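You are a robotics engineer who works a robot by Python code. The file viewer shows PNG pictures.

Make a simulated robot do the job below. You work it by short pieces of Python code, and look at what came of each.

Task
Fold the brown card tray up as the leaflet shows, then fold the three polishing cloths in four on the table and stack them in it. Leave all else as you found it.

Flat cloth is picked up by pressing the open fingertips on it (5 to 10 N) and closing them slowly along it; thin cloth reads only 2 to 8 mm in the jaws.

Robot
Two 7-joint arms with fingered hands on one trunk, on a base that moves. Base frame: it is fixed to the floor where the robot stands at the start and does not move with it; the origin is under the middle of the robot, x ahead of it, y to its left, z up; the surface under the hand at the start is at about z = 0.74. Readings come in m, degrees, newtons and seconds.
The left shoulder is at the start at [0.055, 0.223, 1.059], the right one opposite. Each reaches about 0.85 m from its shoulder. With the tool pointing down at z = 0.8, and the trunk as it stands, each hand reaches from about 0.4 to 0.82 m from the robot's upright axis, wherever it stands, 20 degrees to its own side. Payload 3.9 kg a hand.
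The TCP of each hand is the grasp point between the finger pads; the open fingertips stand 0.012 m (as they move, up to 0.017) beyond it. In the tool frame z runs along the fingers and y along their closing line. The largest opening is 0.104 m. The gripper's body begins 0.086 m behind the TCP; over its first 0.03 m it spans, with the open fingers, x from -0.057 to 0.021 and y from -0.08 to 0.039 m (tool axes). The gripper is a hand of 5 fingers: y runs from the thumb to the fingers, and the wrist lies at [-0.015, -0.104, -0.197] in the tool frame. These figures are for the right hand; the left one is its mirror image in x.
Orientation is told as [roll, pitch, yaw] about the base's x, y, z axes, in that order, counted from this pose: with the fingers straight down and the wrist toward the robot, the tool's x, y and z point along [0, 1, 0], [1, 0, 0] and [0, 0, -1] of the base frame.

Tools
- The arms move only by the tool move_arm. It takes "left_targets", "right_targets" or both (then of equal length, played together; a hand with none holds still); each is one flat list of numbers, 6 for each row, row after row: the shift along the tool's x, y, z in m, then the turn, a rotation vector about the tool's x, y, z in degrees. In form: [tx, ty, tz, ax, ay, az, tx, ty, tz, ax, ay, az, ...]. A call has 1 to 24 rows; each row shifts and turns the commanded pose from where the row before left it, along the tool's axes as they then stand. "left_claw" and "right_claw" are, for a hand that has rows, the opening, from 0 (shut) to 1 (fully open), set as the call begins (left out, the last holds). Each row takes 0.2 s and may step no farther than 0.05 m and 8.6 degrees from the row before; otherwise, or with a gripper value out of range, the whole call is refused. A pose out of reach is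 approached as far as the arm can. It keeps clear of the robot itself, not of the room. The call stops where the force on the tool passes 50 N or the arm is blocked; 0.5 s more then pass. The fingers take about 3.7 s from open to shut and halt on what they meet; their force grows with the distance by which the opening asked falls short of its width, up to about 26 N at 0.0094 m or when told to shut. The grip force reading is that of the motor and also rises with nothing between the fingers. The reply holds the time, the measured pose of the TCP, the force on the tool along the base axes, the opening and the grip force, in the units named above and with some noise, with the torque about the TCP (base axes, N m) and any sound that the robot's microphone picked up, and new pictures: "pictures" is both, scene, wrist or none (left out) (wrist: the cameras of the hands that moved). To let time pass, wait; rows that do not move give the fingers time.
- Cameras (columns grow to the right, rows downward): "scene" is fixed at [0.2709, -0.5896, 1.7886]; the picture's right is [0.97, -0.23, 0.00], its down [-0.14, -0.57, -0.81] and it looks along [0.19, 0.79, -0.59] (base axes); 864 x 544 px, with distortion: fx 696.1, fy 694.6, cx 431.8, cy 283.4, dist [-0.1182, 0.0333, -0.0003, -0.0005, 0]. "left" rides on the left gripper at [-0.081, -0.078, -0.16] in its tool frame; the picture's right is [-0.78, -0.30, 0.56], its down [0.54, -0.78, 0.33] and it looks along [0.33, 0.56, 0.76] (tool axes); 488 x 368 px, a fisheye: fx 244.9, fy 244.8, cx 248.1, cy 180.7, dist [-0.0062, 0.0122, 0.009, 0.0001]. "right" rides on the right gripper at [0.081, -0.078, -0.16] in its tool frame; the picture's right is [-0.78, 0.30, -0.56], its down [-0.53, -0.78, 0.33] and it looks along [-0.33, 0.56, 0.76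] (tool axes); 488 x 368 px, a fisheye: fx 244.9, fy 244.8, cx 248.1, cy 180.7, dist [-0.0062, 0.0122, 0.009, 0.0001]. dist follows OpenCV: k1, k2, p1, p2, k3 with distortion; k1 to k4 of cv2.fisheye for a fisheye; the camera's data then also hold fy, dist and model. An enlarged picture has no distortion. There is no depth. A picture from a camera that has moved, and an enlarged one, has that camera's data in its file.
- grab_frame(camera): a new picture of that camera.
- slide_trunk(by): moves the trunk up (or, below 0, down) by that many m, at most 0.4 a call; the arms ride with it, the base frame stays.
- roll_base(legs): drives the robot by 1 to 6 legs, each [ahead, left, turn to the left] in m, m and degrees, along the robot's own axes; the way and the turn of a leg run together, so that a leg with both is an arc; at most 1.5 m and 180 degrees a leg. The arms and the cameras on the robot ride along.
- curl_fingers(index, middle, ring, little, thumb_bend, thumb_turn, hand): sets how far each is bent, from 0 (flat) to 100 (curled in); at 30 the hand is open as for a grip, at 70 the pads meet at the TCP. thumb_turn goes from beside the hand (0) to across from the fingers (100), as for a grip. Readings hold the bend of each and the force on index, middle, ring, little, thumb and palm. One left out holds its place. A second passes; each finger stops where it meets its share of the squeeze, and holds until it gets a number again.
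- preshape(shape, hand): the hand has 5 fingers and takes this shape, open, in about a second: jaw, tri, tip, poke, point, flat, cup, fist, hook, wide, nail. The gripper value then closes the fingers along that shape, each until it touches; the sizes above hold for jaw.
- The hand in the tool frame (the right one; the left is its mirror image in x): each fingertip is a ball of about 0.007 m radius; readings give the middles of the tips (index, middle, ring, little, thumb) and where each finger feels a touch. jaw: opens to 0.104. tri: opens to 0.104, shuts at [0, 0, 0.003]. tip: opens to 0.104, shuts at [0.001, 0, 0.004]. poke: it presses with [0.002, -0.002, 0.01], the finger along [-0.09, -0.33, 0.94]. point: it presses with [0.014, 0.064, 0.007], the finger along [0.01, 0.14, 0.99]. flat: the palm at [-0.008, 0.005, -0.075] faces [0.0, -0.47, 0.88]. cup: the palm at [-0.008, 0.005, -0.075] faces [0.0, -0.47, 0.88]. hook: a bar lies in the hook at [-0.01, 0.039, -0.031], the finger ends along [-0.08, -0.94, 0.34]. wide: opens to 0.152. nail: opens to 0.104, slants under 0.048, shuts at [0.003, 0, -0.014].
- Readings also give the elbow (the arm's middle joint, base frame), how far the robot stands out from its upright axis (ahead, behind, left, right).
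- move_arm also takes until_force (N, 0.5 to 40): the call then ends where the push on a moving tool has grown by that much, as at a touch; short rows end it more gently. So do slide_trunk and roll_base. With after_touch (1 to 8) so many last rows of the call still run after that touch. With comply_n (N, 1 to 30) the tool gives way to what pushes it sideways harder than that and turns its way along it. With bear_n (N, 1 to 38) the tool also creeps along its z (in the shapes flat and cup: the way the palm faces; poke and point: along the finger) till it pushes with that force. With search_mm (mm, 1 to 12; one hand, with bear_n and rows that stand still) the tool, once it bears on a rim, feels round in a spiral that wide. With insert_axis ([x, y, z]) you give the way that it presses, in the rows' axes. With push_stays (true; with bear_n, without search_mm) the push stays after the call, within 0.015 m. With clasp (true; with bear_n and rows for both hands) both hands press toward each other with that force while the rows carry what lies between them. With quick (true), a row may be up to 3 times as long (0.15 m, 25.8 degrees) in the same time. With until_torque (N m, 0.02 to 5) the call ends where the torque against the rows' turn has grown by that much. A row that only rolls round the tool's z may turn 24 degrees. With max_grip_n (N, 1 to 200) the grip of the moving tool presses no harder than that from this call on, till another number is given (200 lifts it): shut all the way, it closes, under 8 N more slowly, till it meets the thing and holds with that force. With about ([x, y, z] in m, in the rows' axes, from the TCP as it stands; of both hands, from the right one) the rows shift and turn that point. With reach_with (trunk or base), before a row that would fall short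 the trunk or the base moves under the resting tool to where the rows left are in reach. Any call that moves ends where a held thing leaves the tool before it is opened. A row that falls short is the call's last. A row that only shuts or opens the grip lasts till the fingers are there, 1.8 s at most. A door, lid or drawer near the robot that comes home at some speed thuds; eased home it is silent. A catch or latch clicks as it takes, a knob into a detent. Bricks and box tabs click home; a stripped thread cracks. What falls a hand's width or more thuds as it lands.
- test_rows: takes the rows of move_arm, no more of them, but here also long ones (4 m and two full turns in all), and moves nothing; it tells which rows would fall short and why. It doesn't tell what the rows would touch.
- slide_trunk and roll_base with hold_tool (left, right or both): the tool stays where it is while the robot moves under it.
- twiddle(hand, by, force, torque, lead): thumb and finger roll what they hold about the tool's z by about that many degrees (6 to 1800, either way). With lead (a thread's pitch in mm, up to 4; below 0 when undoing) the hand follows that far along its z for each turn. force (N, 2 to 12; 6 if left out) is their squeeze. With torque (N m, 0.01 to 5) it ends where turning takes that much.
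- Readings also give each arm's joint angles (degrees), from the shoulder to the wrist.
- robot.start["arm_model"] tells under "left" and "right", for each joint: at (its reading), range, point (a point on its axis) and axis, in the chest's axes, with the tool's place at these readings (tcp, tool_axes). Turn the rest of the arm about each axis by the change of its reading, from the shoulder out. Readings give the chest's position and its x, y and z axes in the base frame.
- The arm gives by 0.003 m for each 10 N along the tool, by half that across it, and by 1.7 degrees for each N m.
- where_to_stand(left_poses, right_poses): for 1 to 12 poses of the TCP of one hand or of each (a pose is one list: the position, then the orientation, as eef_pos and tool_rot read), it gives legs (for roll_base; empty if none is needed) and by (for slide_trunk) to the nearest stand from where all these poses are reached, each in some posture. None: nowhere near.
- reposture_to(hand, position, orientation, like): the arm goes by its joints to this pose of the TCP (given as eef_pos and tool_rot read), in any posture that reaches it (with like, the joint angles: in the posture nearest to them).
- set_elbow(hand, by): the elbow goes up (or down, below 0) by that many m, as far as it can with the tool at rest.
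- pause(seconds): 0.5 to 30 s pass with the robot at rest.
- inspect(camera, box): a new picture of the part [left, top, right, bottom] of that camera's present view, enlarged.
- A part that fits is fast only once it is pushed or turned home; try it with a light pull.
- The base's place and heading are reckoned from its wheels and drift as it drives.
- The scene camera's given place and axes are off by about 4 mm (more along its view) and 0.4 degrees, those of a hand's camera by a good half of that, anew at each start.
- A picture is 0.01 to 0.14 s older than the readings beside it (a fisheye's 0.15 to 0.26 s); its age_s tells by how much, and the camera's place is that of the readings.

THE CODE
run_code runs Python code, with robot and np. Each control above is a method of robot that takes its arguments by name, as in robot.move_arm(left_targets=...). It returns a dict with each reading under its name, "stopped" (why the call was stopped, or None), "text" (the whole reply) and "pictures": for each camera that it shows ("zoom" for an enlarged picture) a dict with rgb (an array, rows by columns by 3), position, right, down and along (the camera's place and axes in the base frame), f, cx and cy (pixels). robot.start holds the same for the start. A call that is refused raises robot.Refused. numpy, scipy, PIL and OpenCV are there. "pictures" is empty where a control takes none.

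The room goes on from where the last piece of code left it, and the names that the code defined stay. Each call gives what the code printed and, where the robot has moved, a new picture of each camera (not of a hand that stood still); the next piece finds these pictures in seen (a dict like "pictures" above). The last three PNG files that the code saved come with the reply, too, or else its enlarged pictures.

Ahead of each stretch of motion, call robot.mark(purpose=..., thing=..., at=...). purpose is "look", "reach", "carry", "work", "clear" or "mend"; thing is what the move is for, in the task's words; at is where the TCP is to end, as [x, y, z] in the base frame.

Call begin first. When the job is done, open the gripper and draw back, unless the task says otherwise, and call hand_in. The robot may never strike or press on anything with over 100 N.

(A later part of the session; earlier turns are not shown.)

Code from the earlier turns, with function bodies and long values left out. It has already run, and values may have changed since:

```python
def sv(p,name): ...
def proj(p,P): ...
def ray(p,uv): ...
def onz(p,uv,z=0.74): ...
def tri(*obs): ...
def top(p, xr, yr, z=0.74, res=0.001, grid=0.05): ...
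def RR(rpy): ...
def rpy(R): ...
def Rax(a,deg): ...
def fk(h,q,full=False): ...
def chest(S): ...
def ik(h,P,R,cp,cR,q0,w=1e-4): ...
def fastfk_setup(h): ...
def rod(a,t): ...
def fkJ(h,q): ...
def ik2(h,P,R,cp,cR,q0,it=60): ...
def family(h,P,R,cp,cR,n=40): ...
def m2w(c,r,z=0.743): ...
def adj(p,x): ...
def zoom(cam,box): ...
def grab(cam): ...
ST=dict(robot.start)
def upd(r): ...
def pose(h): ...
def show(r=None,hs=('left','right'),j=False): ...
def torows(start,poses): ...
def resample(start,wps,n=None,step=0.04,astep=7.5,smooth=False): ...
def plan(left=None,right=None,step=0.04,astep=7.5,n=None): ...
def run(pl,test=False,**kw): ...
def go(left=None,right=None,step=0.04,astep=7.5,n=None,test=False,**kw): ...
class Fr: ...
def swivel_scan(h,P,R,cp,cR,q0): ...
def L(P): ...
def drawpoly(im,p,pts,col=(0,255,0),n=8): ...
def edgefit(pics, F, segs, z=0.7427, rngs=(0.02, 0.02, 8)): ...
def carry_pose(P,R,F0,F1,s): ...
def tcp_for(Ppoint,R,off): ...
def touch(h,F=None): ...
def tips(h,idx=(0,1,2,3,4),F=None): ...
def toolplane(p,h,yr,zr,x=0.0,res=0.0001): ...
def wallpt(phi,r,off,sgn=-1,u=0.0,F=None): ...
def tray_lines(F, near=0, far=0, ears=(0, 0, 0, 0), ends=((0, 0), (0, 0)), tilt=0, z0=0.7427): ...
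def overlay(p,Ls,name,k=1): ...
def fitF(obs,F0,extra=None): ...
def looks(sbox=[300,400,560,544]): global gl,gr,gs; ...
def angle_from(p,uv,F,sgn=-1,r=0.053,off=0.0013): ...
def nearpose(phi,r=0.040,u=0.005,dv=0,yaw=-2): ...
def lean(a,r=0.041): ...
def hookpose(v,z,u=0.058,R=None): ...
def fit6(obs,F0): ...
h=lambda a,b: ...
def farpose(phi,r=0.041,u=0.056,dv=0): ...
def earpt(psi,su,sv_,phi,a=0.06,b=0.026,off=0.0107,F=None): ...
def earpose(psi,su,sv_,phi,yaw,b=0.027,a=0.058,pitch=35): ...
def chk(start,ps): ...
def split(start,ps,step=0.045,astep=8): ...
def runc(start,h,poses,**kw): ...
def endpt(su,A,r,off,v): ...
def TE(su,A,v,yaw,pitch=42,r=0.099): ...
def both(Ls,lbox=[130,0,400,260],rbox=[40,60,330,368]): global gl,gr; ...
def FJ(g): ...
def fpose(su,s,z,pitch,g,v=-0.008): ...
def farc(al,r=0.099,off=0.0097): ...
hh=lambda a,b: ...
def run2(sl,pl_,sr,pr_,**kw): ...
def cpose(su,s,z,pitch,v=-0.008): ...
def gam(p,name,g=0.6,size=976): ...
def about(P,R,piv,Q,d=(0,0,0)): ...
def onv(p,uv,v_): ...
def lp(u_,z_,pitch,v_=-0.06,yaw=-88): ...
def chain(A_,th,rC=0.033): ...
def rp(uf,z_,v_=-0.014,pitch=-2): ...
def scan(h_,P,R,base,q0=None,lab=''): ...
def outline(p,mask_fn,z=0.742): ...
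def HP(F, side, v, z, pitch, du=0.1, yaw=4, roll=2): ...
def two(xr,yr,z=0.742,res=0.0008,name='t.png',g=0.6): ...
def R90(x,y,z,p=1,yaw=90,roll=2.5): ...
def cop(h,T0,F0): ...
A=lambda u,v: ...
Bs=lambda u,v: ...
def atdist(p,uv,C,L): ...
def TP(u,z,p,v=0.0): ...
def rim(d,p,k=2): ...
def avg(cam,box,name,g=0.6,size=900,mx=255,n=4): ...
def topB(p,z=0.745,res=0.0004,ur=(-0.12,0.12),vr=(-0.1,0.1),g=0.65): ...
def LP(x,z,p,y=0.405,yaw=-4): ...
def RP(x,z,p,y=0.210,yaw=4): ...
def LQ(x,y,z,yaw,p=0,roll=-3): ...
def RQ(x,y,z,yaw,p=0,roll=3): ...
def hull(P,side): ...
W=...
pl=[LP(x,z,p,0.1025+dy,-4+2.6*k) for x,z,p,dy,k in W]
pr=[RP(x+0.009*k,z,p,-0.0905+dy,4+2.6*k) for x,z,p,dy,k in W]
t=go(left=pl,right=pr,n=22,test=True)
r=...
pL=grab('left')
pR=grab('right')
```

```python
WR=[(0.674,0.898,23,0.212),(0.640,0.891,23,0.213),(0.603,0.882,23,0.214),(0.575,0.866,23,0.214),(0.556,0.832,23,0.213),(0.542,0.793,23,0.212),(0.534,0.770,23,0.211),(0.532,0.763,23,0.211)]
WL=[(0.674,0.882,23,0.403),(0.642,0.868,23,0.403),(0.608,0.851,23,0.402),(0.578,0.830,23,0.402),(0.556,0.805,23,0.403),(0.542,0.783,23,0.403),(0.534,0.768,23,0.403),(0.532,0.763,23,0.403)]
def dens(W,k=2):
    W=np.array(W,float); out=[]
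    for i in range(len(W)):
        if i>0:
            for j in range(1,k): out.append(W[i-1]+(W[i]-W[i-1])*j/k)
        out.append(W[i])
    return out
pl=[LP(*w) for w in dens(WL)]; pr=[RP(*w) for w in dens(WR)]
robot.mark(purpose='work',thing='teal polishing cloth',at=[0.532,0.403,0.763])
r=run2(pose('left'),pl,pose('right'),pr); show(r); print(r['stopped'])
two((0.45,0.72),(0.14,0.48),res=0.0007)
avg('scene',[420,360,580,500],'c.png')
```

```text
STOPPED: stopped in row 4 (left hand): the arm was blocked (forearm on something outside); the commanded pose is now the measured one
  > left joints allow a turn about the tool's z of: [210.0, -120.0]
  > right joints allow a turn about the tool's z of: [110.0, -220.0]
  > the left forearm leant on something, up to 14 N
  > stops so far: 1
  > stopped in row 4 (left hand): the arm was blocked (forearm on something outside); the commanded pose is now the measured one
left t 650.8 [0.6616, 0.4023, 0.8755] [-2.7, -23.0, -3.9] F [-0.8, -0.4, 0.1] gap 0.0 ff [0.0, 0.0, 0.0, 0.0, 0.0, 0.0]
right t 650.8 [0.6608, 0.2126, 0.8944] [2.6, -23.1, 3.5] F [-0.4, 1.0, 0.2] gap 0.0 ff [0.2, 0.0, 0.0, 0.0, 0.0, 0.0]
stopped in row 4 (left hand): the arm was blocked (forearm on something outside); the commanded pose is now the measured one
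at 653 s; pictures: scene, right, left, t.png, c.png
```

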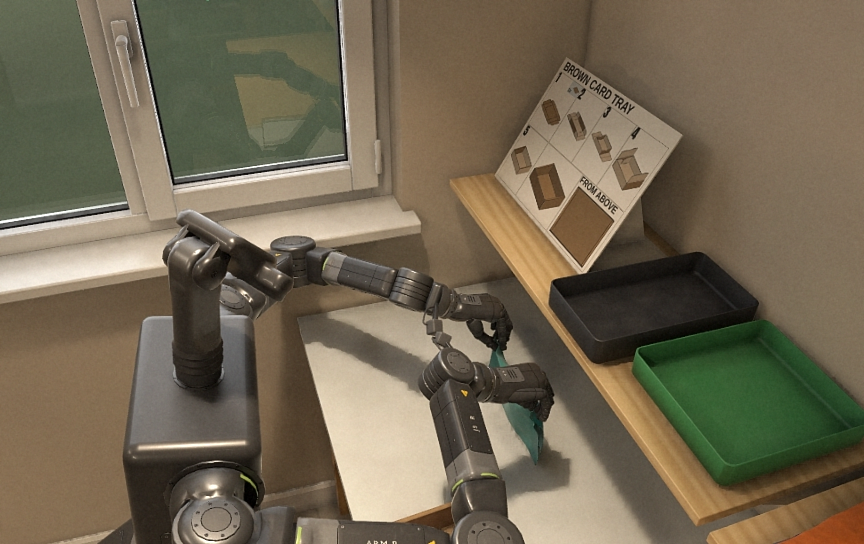

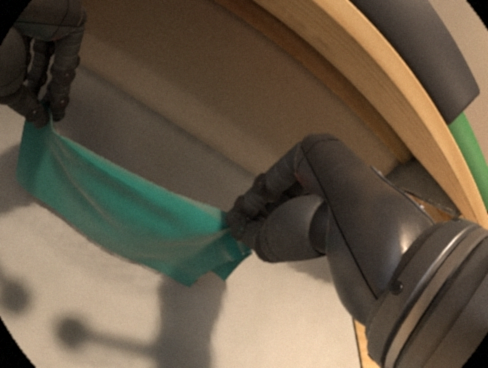

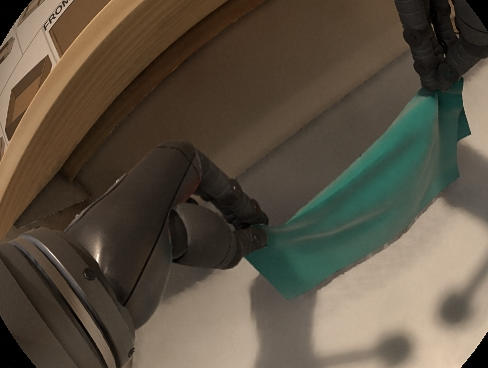

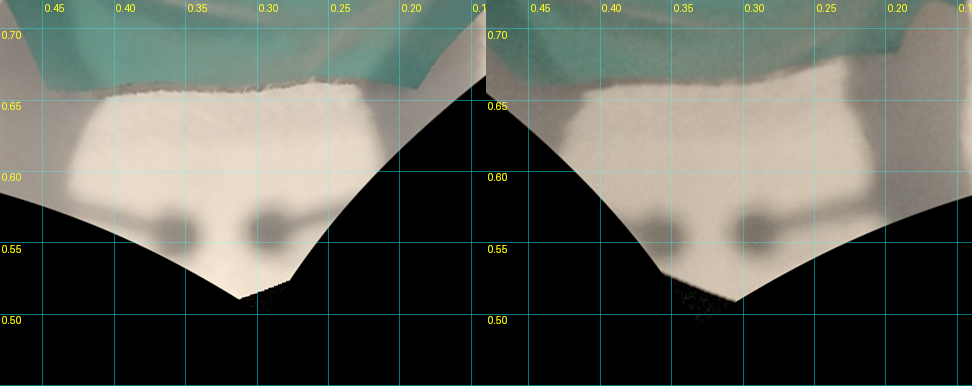

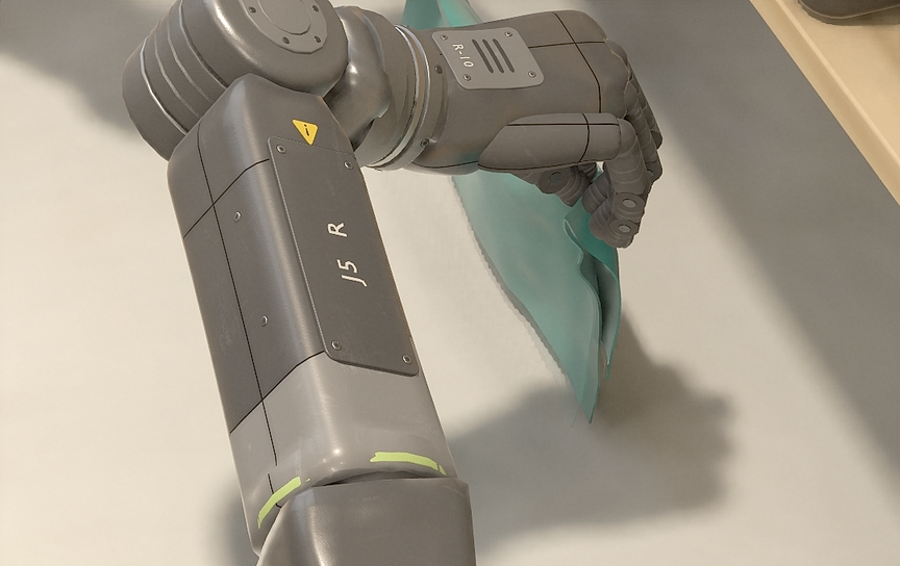

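```python
show(j=True)
avg('scene',[200,190,440,330],'c.png')
print(ST['text'][:1500])
```

```text
left t 650.8 [0.6616, 0.4023, 0.8755] [-2.7, -23.0, -3.9] F [-0.8, -0.4, 0.1] gap 0.0 ff [0.0, 0.0, 0.0, 0.0, 0.0, 0.0] q [63.6, 61.9, -55.3, 118.2, 31.7, -58.1, 56.9] el [0.283, 0.655, 0.971]
right t 650.8 [0.6608, 0.2126, 0.8944] [2.6, -23.1, 3.5] F [-0.4, 1.0, 0.2] gap 0.0 ff [0.2, 0.0, 0.0, 0.0, 0.0, 0.0] q [87.5, 12.1, -81.7, 101.3, 20.7, -86.6, 81.8] el [0.454, -0.122, 0.998]
time: 0.0
left_eef_pos: [0.3318, 0.5055, 0.914]
left_tool_rot: [-0.1, 0.0, 0.0]
left_force: [0.0, 0.0, 0.0]
left_torque: [0.0, 0.0, 0.0]
left_finger_gap: 0.1036
left_gripper_force: 0.2
left_shape: jaw
left_bend: [30.0, 30.0, 30.0, 30.0, 30.0, 97.0]
left_finger forces: [0.0, 0.0, 0.0, 0.0, 0.0, 0.0]
left_fingertips: [[-0.0054, 0.0578, 0.0029], [0.0109, 0.0588, 0.004], [0.0273, 0.0597, -0.0002], [0.0439, 0.0571, -0.0193], [0.0002, -0.0593, 0.0021]]
left_joint angles: [-21.3, 60.1, 65.4, 121.0, 78.0, -91.7, 3.3]
left_elbow: [-0.012, 0.516, 0.927]
right_eef_pos: [0.4289, 0.081, 0.8889]
right_tool_rot: [-0.1, 0.0, 0.0]
right_force: [0.0, 0.0, 0.0]
right_torque: [0.0, 0.0, 0.0]
right_finger_gap: 0.1036
right_gripper_force: 0.1
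right_shape: jaw
right_bend: [30.0, 30.0, 30.0, 30.0, 30.0, 97.0]
right_finger forces: [0.0, 0.0, 0.0, 0.0, 0.0, 0.0]
right_fingertips: [[0.0054, 0.0581, 0.0033], [-0.0104, 0.0586, 0.0037], [-0.0282, 0.0596, -0.0003], [-0.0434, 0.0573, -0.0194], [-0.0001, -0.0594, 0.0019]]
right_joint angles: [104.5, 5.4, -89.5, 110.1, -120.5, 98.0, -77.6]
right_elbow: [0.381, -0.234, 1.09]
trunk travel left (down, up): [-0.182, 0.209]
robot x, y, heading: [0.0027, -0.0011, 0.1]
stands out: [0.5, 0.42, 0.58, 0.29]
chest position: [0.016, 0.0026, 1.0642]
chest axes: [[0.9876, -0.0004, -0.1569], [0.0, 1.0, -0.0024], [0.1569, 0.0024, 0.9876]]
at 653 s; pictures: c.png
```

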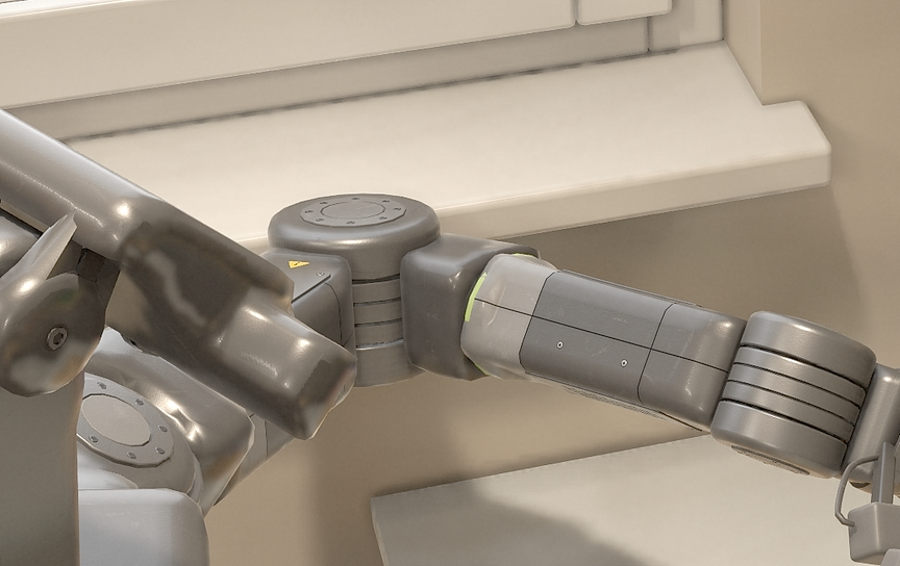

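```python
robot.mark(purpose='mend',thing='teal polishing cloth',at=[0.662,0.402,0.876])
r=robot.set_elbow(hand='left',by=-0.12); upd(r); show(r,j=True); print(r['stopped'])
```

```text
STOPPED: stopped (left hand): the arm was blocked; the commanded pose is now the measured one
  > left hand out of reach, approached as far as the arm can: row 1
  > the left forearm leant on something, up to 24 N
  > stops so far: 2
  > stopped (left hand): the arm was blocked; the commanded pose is now the measured one
left t 653.9 [0.6611, 0.4012, 0.8761] [-2.7, -23.0, -3.9] F [-0.7, -0.5, 0.2] gap 0.0 ff [0.0, 0.0, 0.0, 0.0, 0.0, 0.1] q [60.1, 60.6, -51.0, 118.1, 31.7, -59.0, 54.7] el [0.282, 0.652, 0.961]
right t 653.9 [0.6603, 0.212, 0.8961] [2.6, -23.3, 3.5] F [-0.4, 0.5, 0.5] gap 0.0 ff [0.0, 0.1, 0.0, 0.1, 0.0, 0.0] q [87.5, 12.0, -81.8, 101.3, 20.6, -86.7, 81.9] el [0.454, -0.122, 0.999]
stopped (left hand): the arm was blocked; the commanded pose is now the measured one
at 654 s; pictures: scene
```

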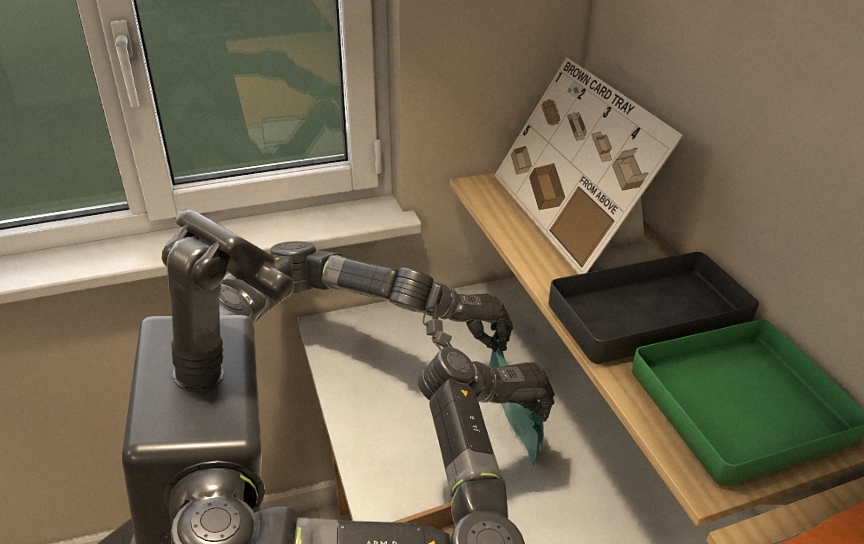

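```python
pl=[LP(0.668,0.879,23,0.38),LP(0.678,0.882,23,0.333)]; pr=[RP(0.667,0.898,23,0.191),RP(0.676,0.899,23,0.144)]
robot.mark(purpose='mend',thing='teal polishing cloth',at=[0.678,0.333,0.882])
r=go(left=pl,right=pr,n=5); show(r,j=True); print(r['stopped'])
```

```text
> left joints allow a turn about the tool's z of: [220.0, -60.0]
  > right joints allow a turn about the tool's z of: [110.0, -220.0]
  > the left forearm leant on something, up to 7 N
  > stops so far: 2
left t 655.5 [0.6777, 0.3335, 0.8827] [-2.7, -23.0, -3.9] F [-0.4, -0.4, -0.1] gap 0.0 ff [0.1, 0.1, 0.0, 0.1, 0.0, 0.0] q [64.3, 47.7, -53.2, 115.9, 26.1, -69.2, 56.2] el [0.337, 0.605, 0.937]
right t 655.5 [0.6762, 0.1441, 0.8979] [2.6, -23.2, 4.0] F [-0.5, 0.9, 0.6] gap 0.0 ff [0.0, 0.1, 0.0, 0.0, 0.1, 0.0] q [87.4, 23.6, -80.3, 106.6, 23.1, -80.8, 78.3] el [0.437, -0.186, 1.001]
None
at 656 s; pictures: scene, right, left
```

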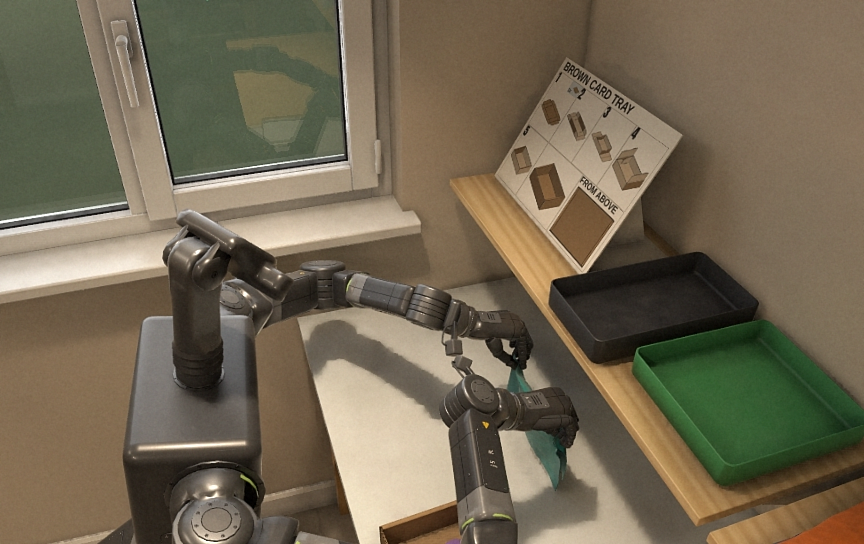

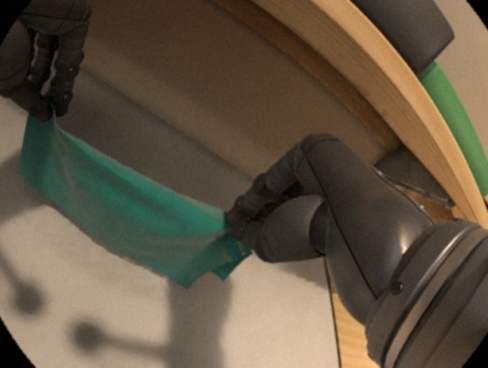

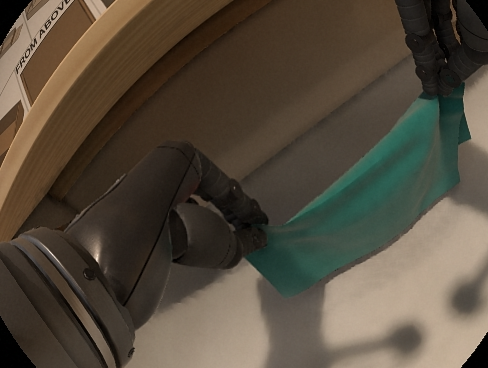

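```python
r=robot.set_elbow(hand='left',by=-0.10); upd(r); show(r,j=True); print(r['stopped'])
pL=grab('left'); pR=grab('right')
print('near R',tri((pL,(459,182)),(pR,(186,289))))
print('far R',tri((pL,(471,140)),(pR,(227,281))))
print('near L',tri((pL,(284,297)),(pR,(21,168))))
```

```text
> stops so far: 2
left t 657.3 [0.6781, 0.3332, 0.8824] [-2.8, -22.9, -3.9] F [-1.0, -0.3, 0.0] gap 0.0 ff [0.0, 0.1, 0.0, 0.0, 0.0, 0.1] q [46.3, 30.7, -25.9, 115.8, 19.5, -78.3, 33.6] el [0.326, 0.534, 0.843]
right t 657.3 [0.6762, 0.1441, 0.8978] [2.5, -23.2, 4.0] F [-0.5, 0.5, 0.4] gap 0.0 ff [0.0, 0.0, 0.1, 0.0, 0.0, 0.0] q [87.4, 23.5, -80.3, 106.6, 23.0, -80.9, 78.4] el [0.437, -0.186, 1.001]
None
near R (array([0.6826, 0.1291, 0.7528]), [np.float64(0.00043790695701441016), np.float64(0.00043790695701435134)])
far R (array([0.6924, 0.0974, 0.7925]), [np.float64(0.0020878794021256084), np.float64(0.0020878794021254275)])
near L (array([0.6666, 0.3656, 0.7855]), [np.float64(0.0017631092383989134), np.float64(0.0017631092383990923)])
at 658 s; pictures: scene
```

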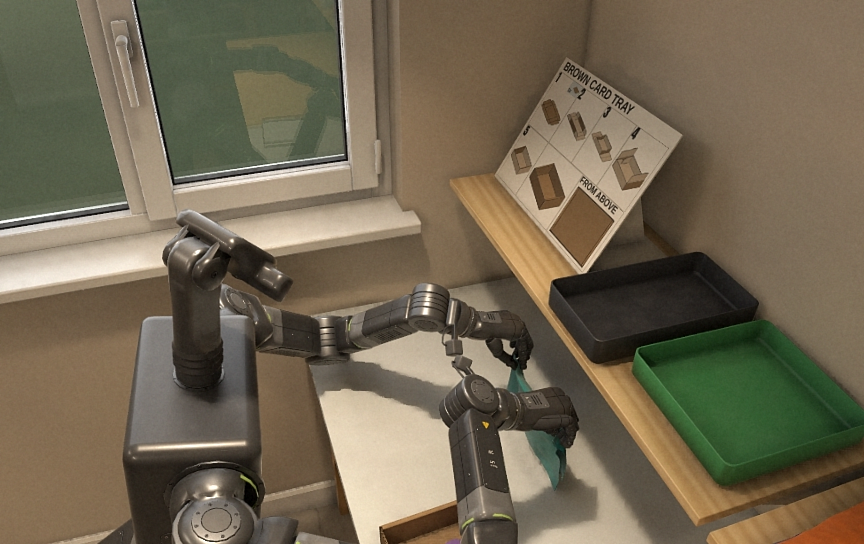

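```python
WR=[(0.675,0.897,23,0.165),(0.669,0.895,23,0.196),(0.652,0.889,23,0.212),(0.62,0.881,23,0.214),(0.59,0.866,23,0.214),(0.565,0.835,23,0.213),(0.545,0.795,23,0.212),(0.535,0.770,23,0.211),(0.532,0.763,23,0.211)]
WL=[(0.676,0.881,23,0.354),(0.670,0.874,23,0.385),(0.654,0.860,23,0.400),(0.622,0.844,23,0.401),(0.591,0.826,23,0.401),(0.564,0.804,23,0.402),(0.545,0.782,23,0.403),(0.535,0.768,23,0.403),(0.532,0.763,23,0.403)]
pl=[LP(*w) for w in dens(WL)]; pr=[RP(*w) for w in dens(WR)]
robot.mark(purpose='work',thing='teal polishing cloth',at=[0.532,0.403,0.763])
r=run2(pose('left'),pl,pose('right'),pr); show(r,j=True); print(r['stopped'])
two((0.45,0.72),(0.14,0.48),res=0.0007)
avg('scene',[420,360,580,500],'c.png')
```

```text
> left joints allow a turn about the tool's z of: [50.0, -100.0]
  > right joints allow a turn about the tool's z of: [20.0, -110.0]
  > stops so far: 2
left t 661.5 [0.5322, 0.4043, 0.763] [-2.2, -23.0, -4.1] F [-0.6, -1.0, -0.1] gap 0.0 ff [0.1, 0.0, 0.1, 0.0, 0.0, 0.0] q [-0.6, 44.8, -8.6, 134.8, 11.5, -56.2, 38.5] el [0.119, 0.603, 0.826]
right t 661.5 [0.5306, 0.2117, 0.764] [2.7, -22.7, 4.0] F [-0.2, 0.9, 1.0] gap 0.0 ff [0.1, 0.0, 0.1, 0.1, 0.0, 0.1] q [72.6, 12.0, -97.6, 116.2, 1.8, -97.9, 97.4] el [0.425, -0.122, 0.915]
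None
at 661 s; pictures: scene, right, left, t.png, c.png
```

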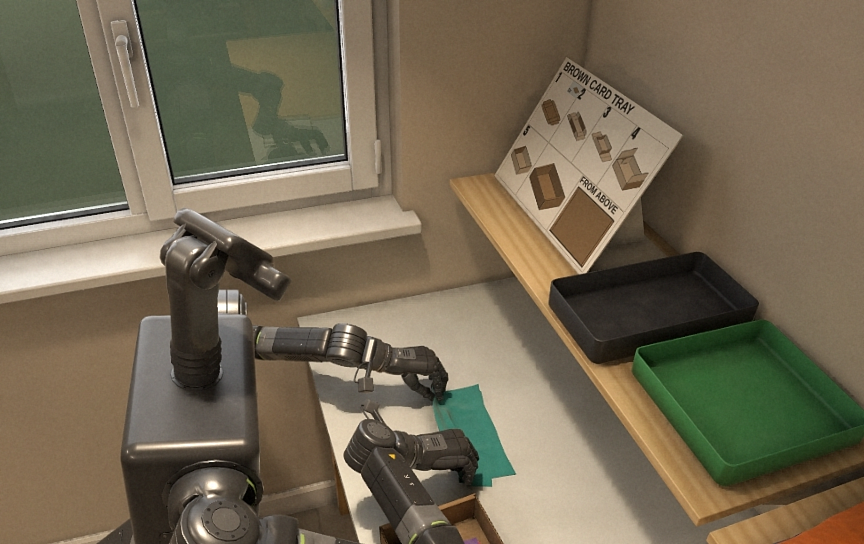

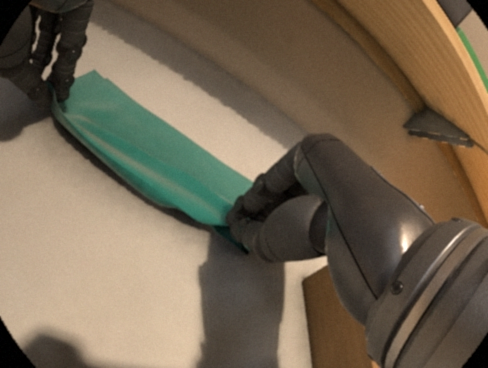

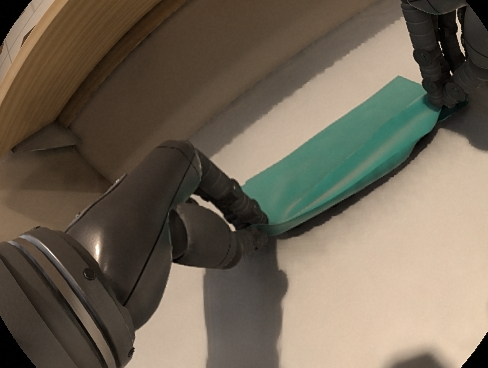

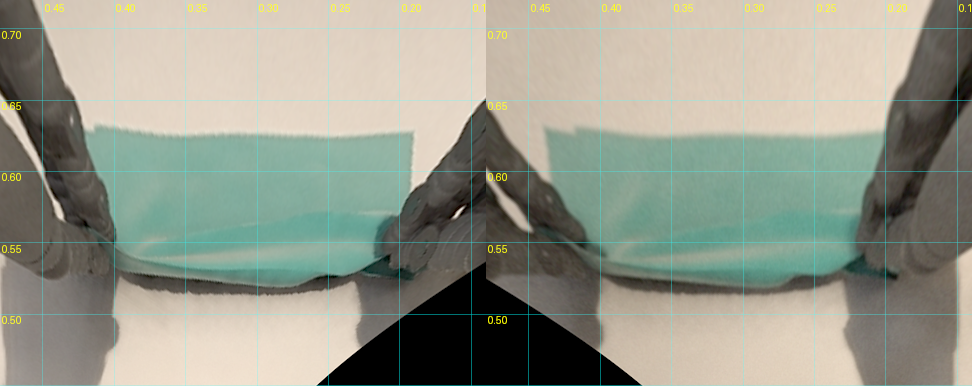

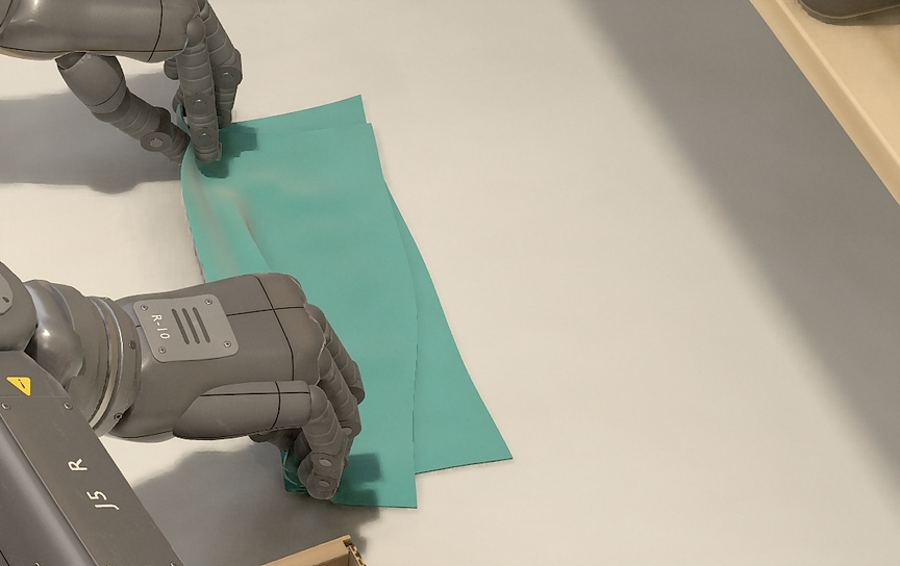

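```python
avg('scene',[455,440,525,495],'b.png')
avg('left',[380,60,480,170],'a.png')
avg('right',[150,165,260,275],'c.png')
```

```text
at 661 s; pictures: b.png, a.png, c.png
```

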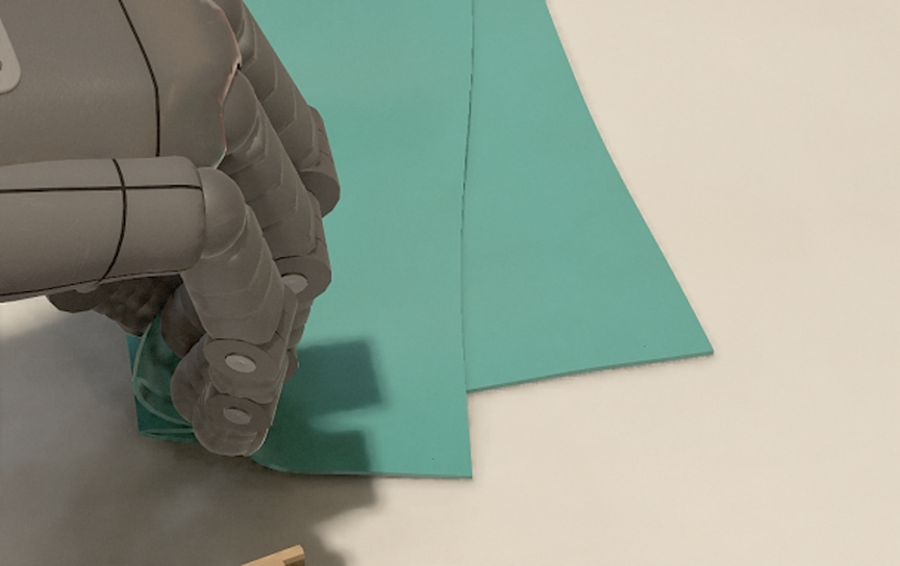

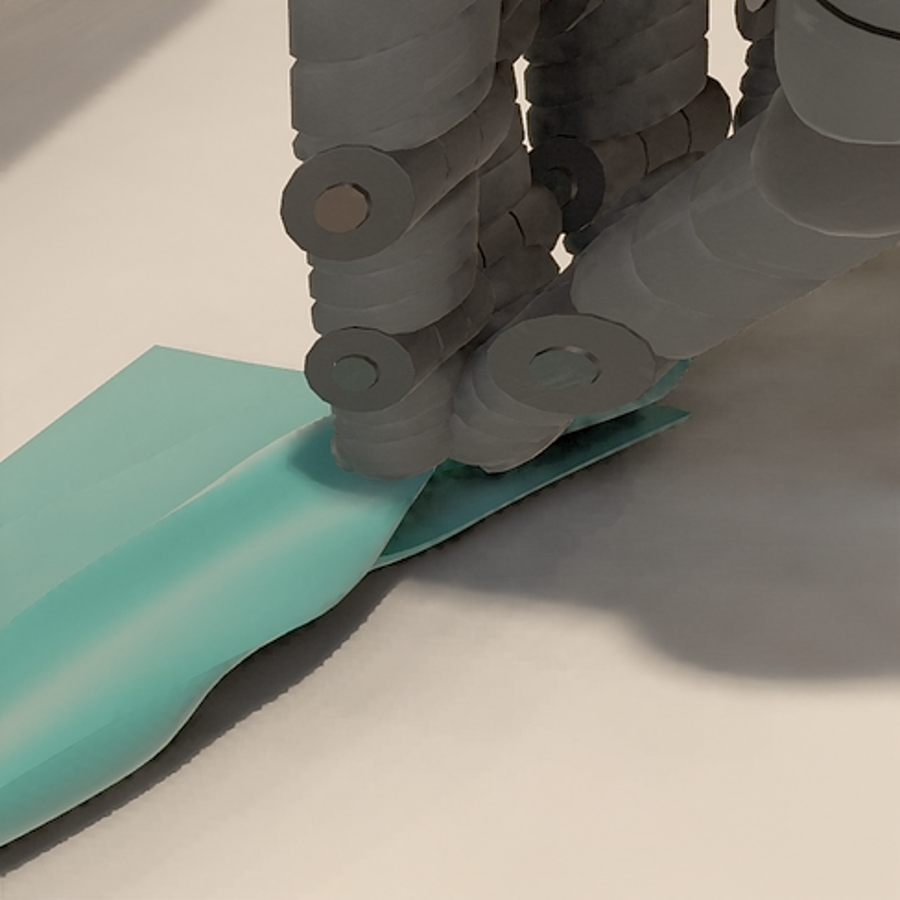

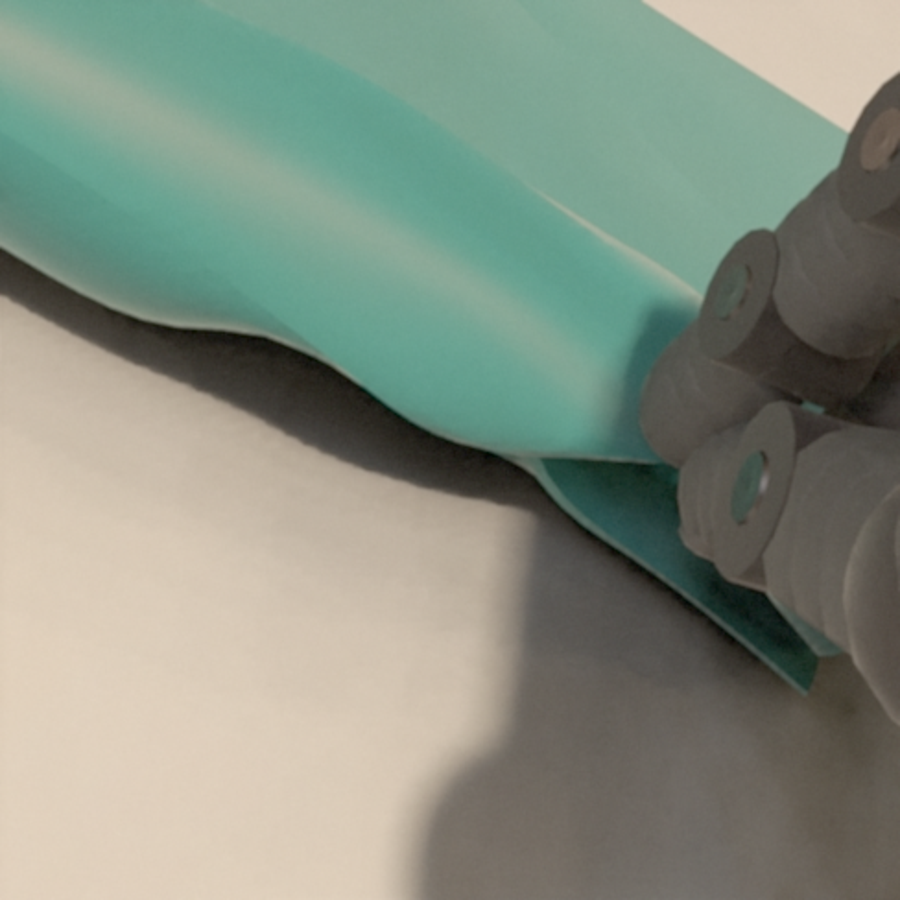

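```python
W=[(0.529,0.763,23),(0.523,0.763,22),(0.515,0.763,20),(0.507,0.763,18),(0.499,0.763,16),(0.492,0.764,14)]
pl=[LP(x,z,p,0.403) for x,z,p in W]; pr=[RP(x,z+0.002,p,0.2125) for x,z,p in W]
robot.mark(purpose='work',thing='teal polishing cloth',at=[0.492,0.2125,0.766])
r=run2(pose('left'),pl,pose('right'),pr,left_claw=0.35); show(r,j=True); print(r['stopped'])
two((0.45,0.72),(0.14,0.48),res=0.0007)
avg('scene',[420,360,580,500],'c.png'); avg('left',[380,60,480,170],'a.png')
```

```text
> left joints allow a turn about the tool's z of: [250.0, -80.0]
  > right joints allow a turn about the tool's z of: [60.0, -90.0]
  > stops so far: 2
left t 663.7 [0.4919, 0.403, 0.7638] [-2.7, -14.4, -3.9] F [-0.6, -0.4, 0.2] gap 0.0358 ff [0.0, 0.0, 0.2, 0.0, 0.0, 0.0] q [-1.5, 48.7, -6.9, 140.5, 19.2, -66.8, 40.0] el [0.119, 0.619, 0.842]
right t 663.7 [0.4931, 0.2123, 0.7662] [2.5, -14.2, 4.1] F [-0.4, 0.1, 0.4] gap 0.0 ff [0.1, 0.0, 0.0, 0.0, 0.0, 0.0] q [71.6, 10.9, -93.6, 120.2, 10.8, -102.8, 95.9] el [0.424, -0.115, 0.91]
None
at 664 s; pictures: scene, right, left, t.png, c.png, a.png
```

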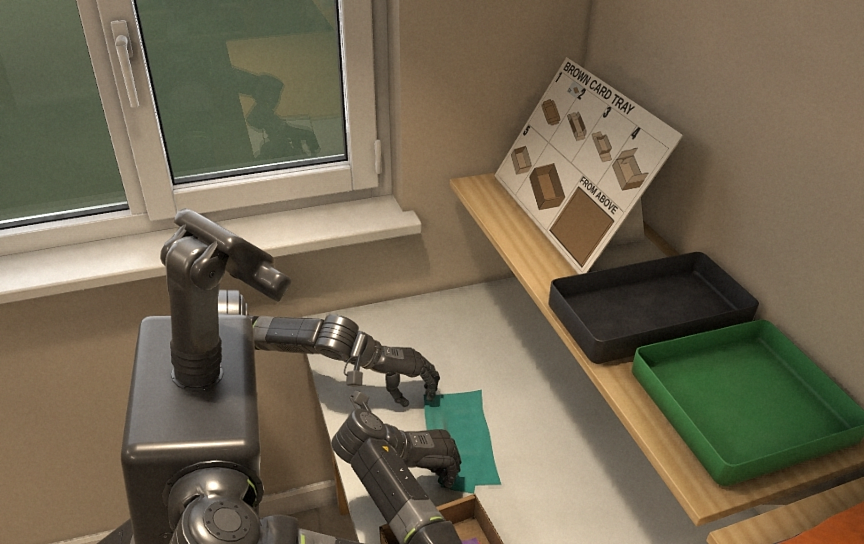

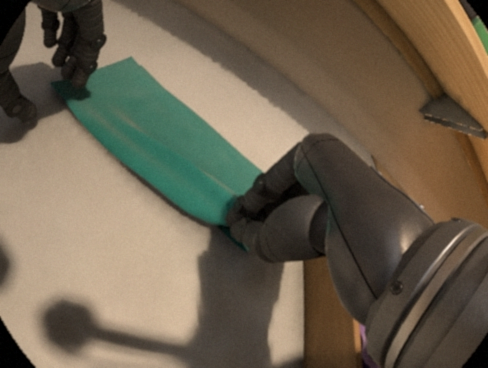

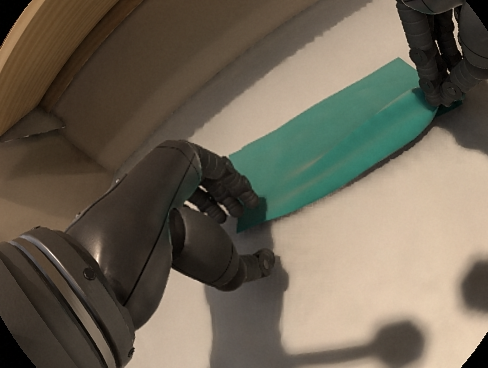

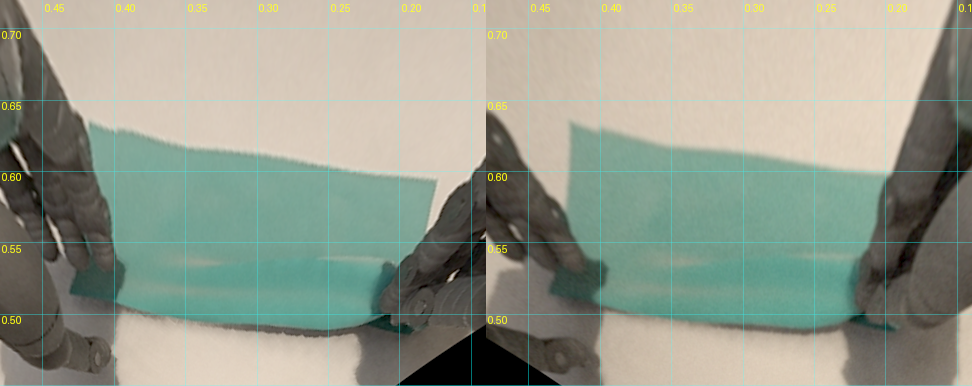

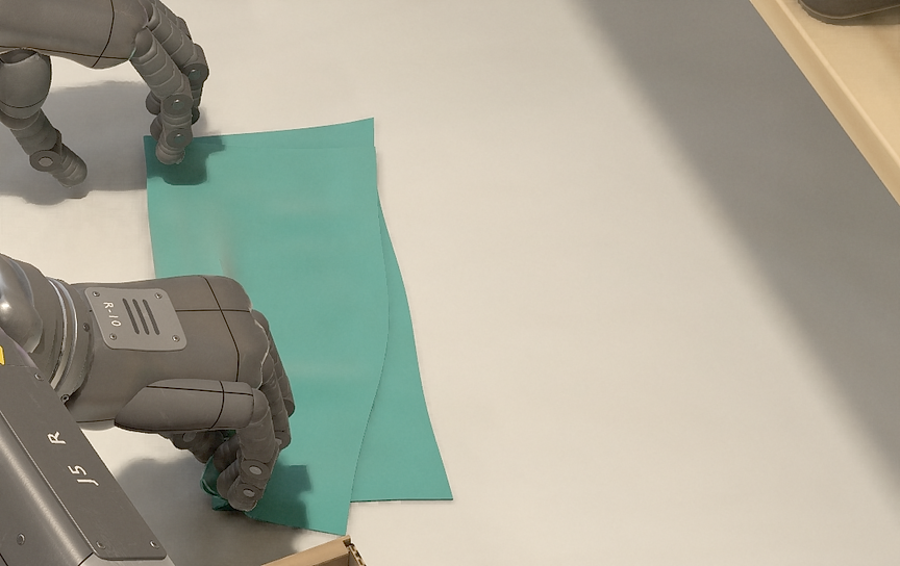

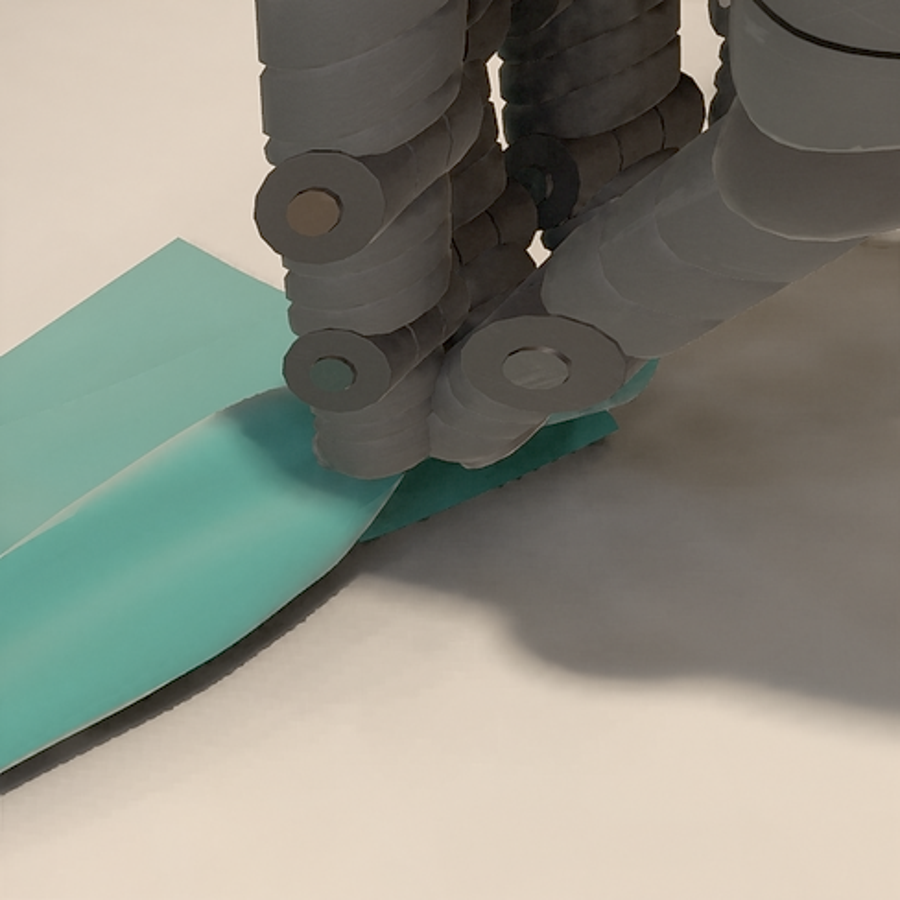

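```python
WL=[(0.489,0.768,13),(0.489,0.775,13),(0.495,0.788,12),(0.505,0.80,12),(0.52,0.808,12)]
WR=[(0.493,0.767,14),(0.493,0.769,13),(0.493,0.774,12),(0.498,0.79,10),(0.512,0.808,8)]
pl=[LP(x,z,p,0.403) for x,z,p in WL]; pr=[RP(x,z,p,0.2125) for x,z,p in WR]
robot.mark(purpose='clear',thing='teal polishing cloth',at=[0.512,0.2125,0.808])
r=run2(pose('left'),pl,pose('right'),pr,right_claw=0.35); show(r,j=True); print(r['stopped'])
two((0.44,0.68),(0.10,0.46),res=0.0007)
avg('scene',[410,370,550,510],'c.png'); avg('left',[340,50,480,190],'a.png')
```

```text
> left joints allow a turn about the tool's z of: [240.0, -40.0]
  > right joints allow a turn about the tool's z of: [80.0, -250.0]
  > stops so far: 2
left t 665.9 [0.5208, 0.4029, 0.8076] [-2.4, -11.8, -3.9] F [-0.8, -0.2, -0.4] gap 0.0358 ff [0.0, 0.1, 0.0, 0.1, 0.0, 0.0] q [14.9, 49.6, -9.9, 138.5, 29.6, -78.4, 39.0] el [0.181, 0.622, 0.848]
right t 665.9 [0.5117, 0.2122, 0.8072] [2.5, -7.9, 3.8] F [-0.2, 0.0, 0.7] gap 0.0366 ff [0.1, 0.0, 0.1, 0.0, 0.1, 0.0] q [75.9, 10.9, -84.2, 118.2, 24.3, -103.2, 90.4] el [0.436, -0.115, 0.935]
None
at 666 s; pictures: scene, right, left, t.png, c.png, a.png
```

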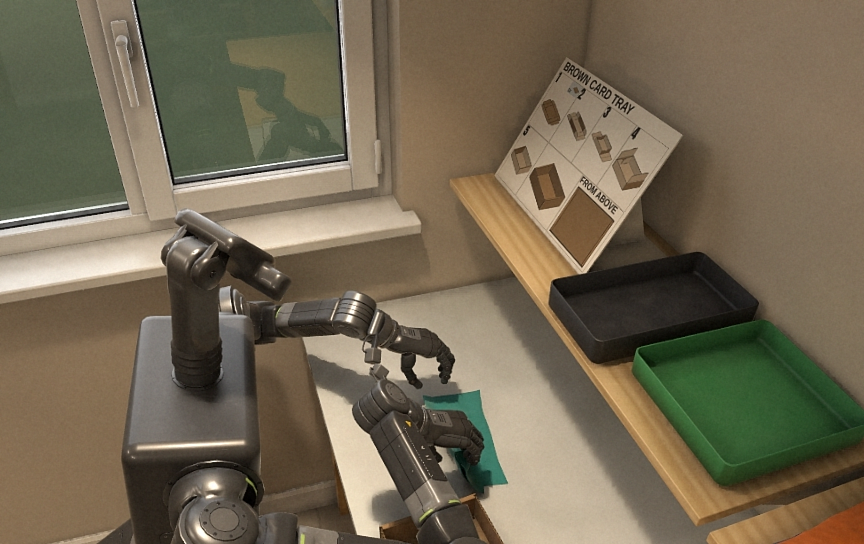

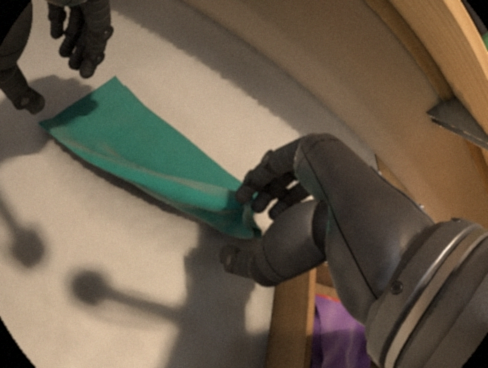

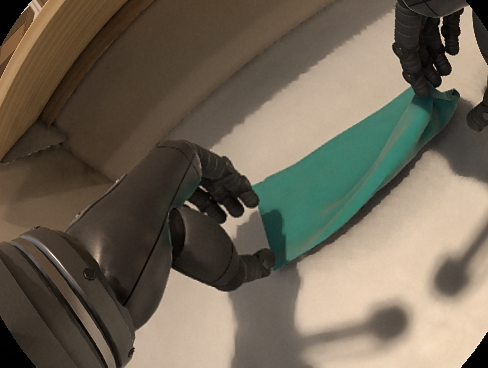

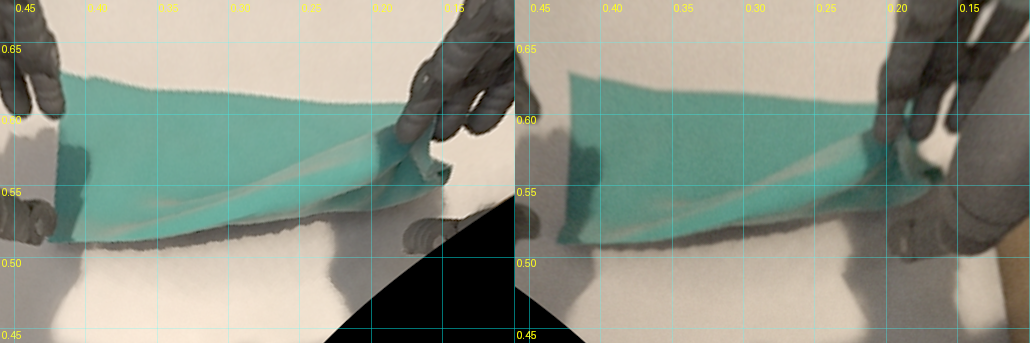

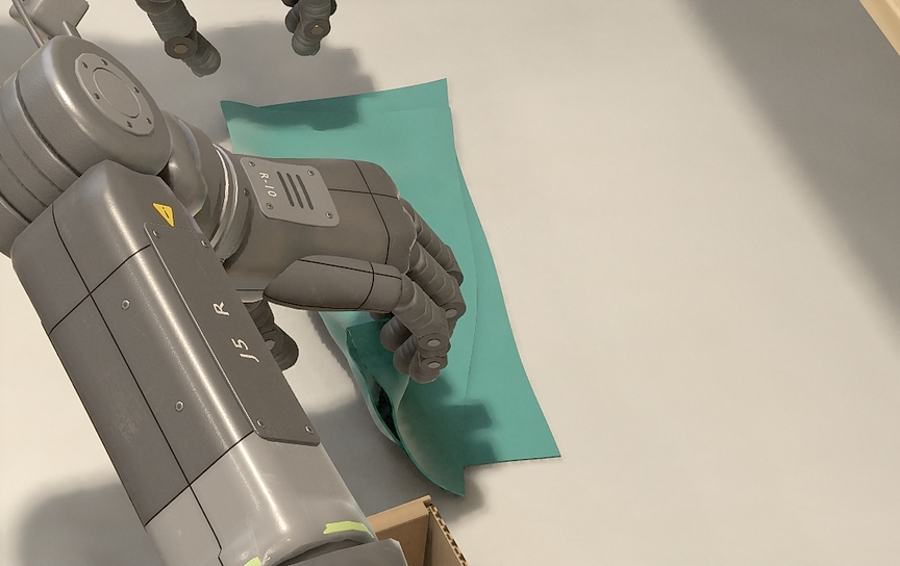

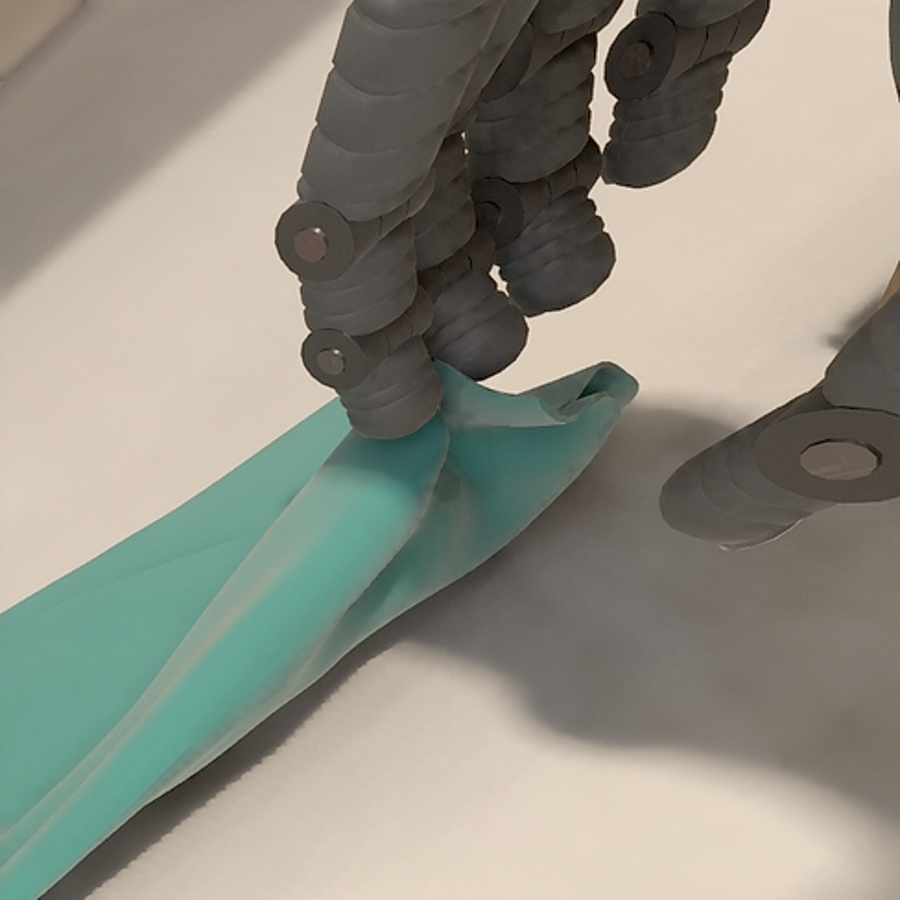

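```python
avg('left',[385,55,445,115],'a.png'); avg('right',[215,160,295,240],'b.png'); avg('scene',[455,435,505,485],'c.png')
print(ST['right_fingertips'],ST['right_bend'],ST.get('right_touch'))
```

```text
[[0.0059, 0.0248, 0.0042], [-0.0105, 0.0246, 0.004], [-0.0276, 0.0258, 0.0008], [-0.0426, 0.0278, -0.0119], [0.0, -0.0264, 0.0036]] [56.0, 56.0, 56.0, 56.0, 56.0, 100.0] [None, [-0.0107, 0.0525, -0.0284], None, None, None]
at 666 s; pictures: a.png, b.png, c.png
```

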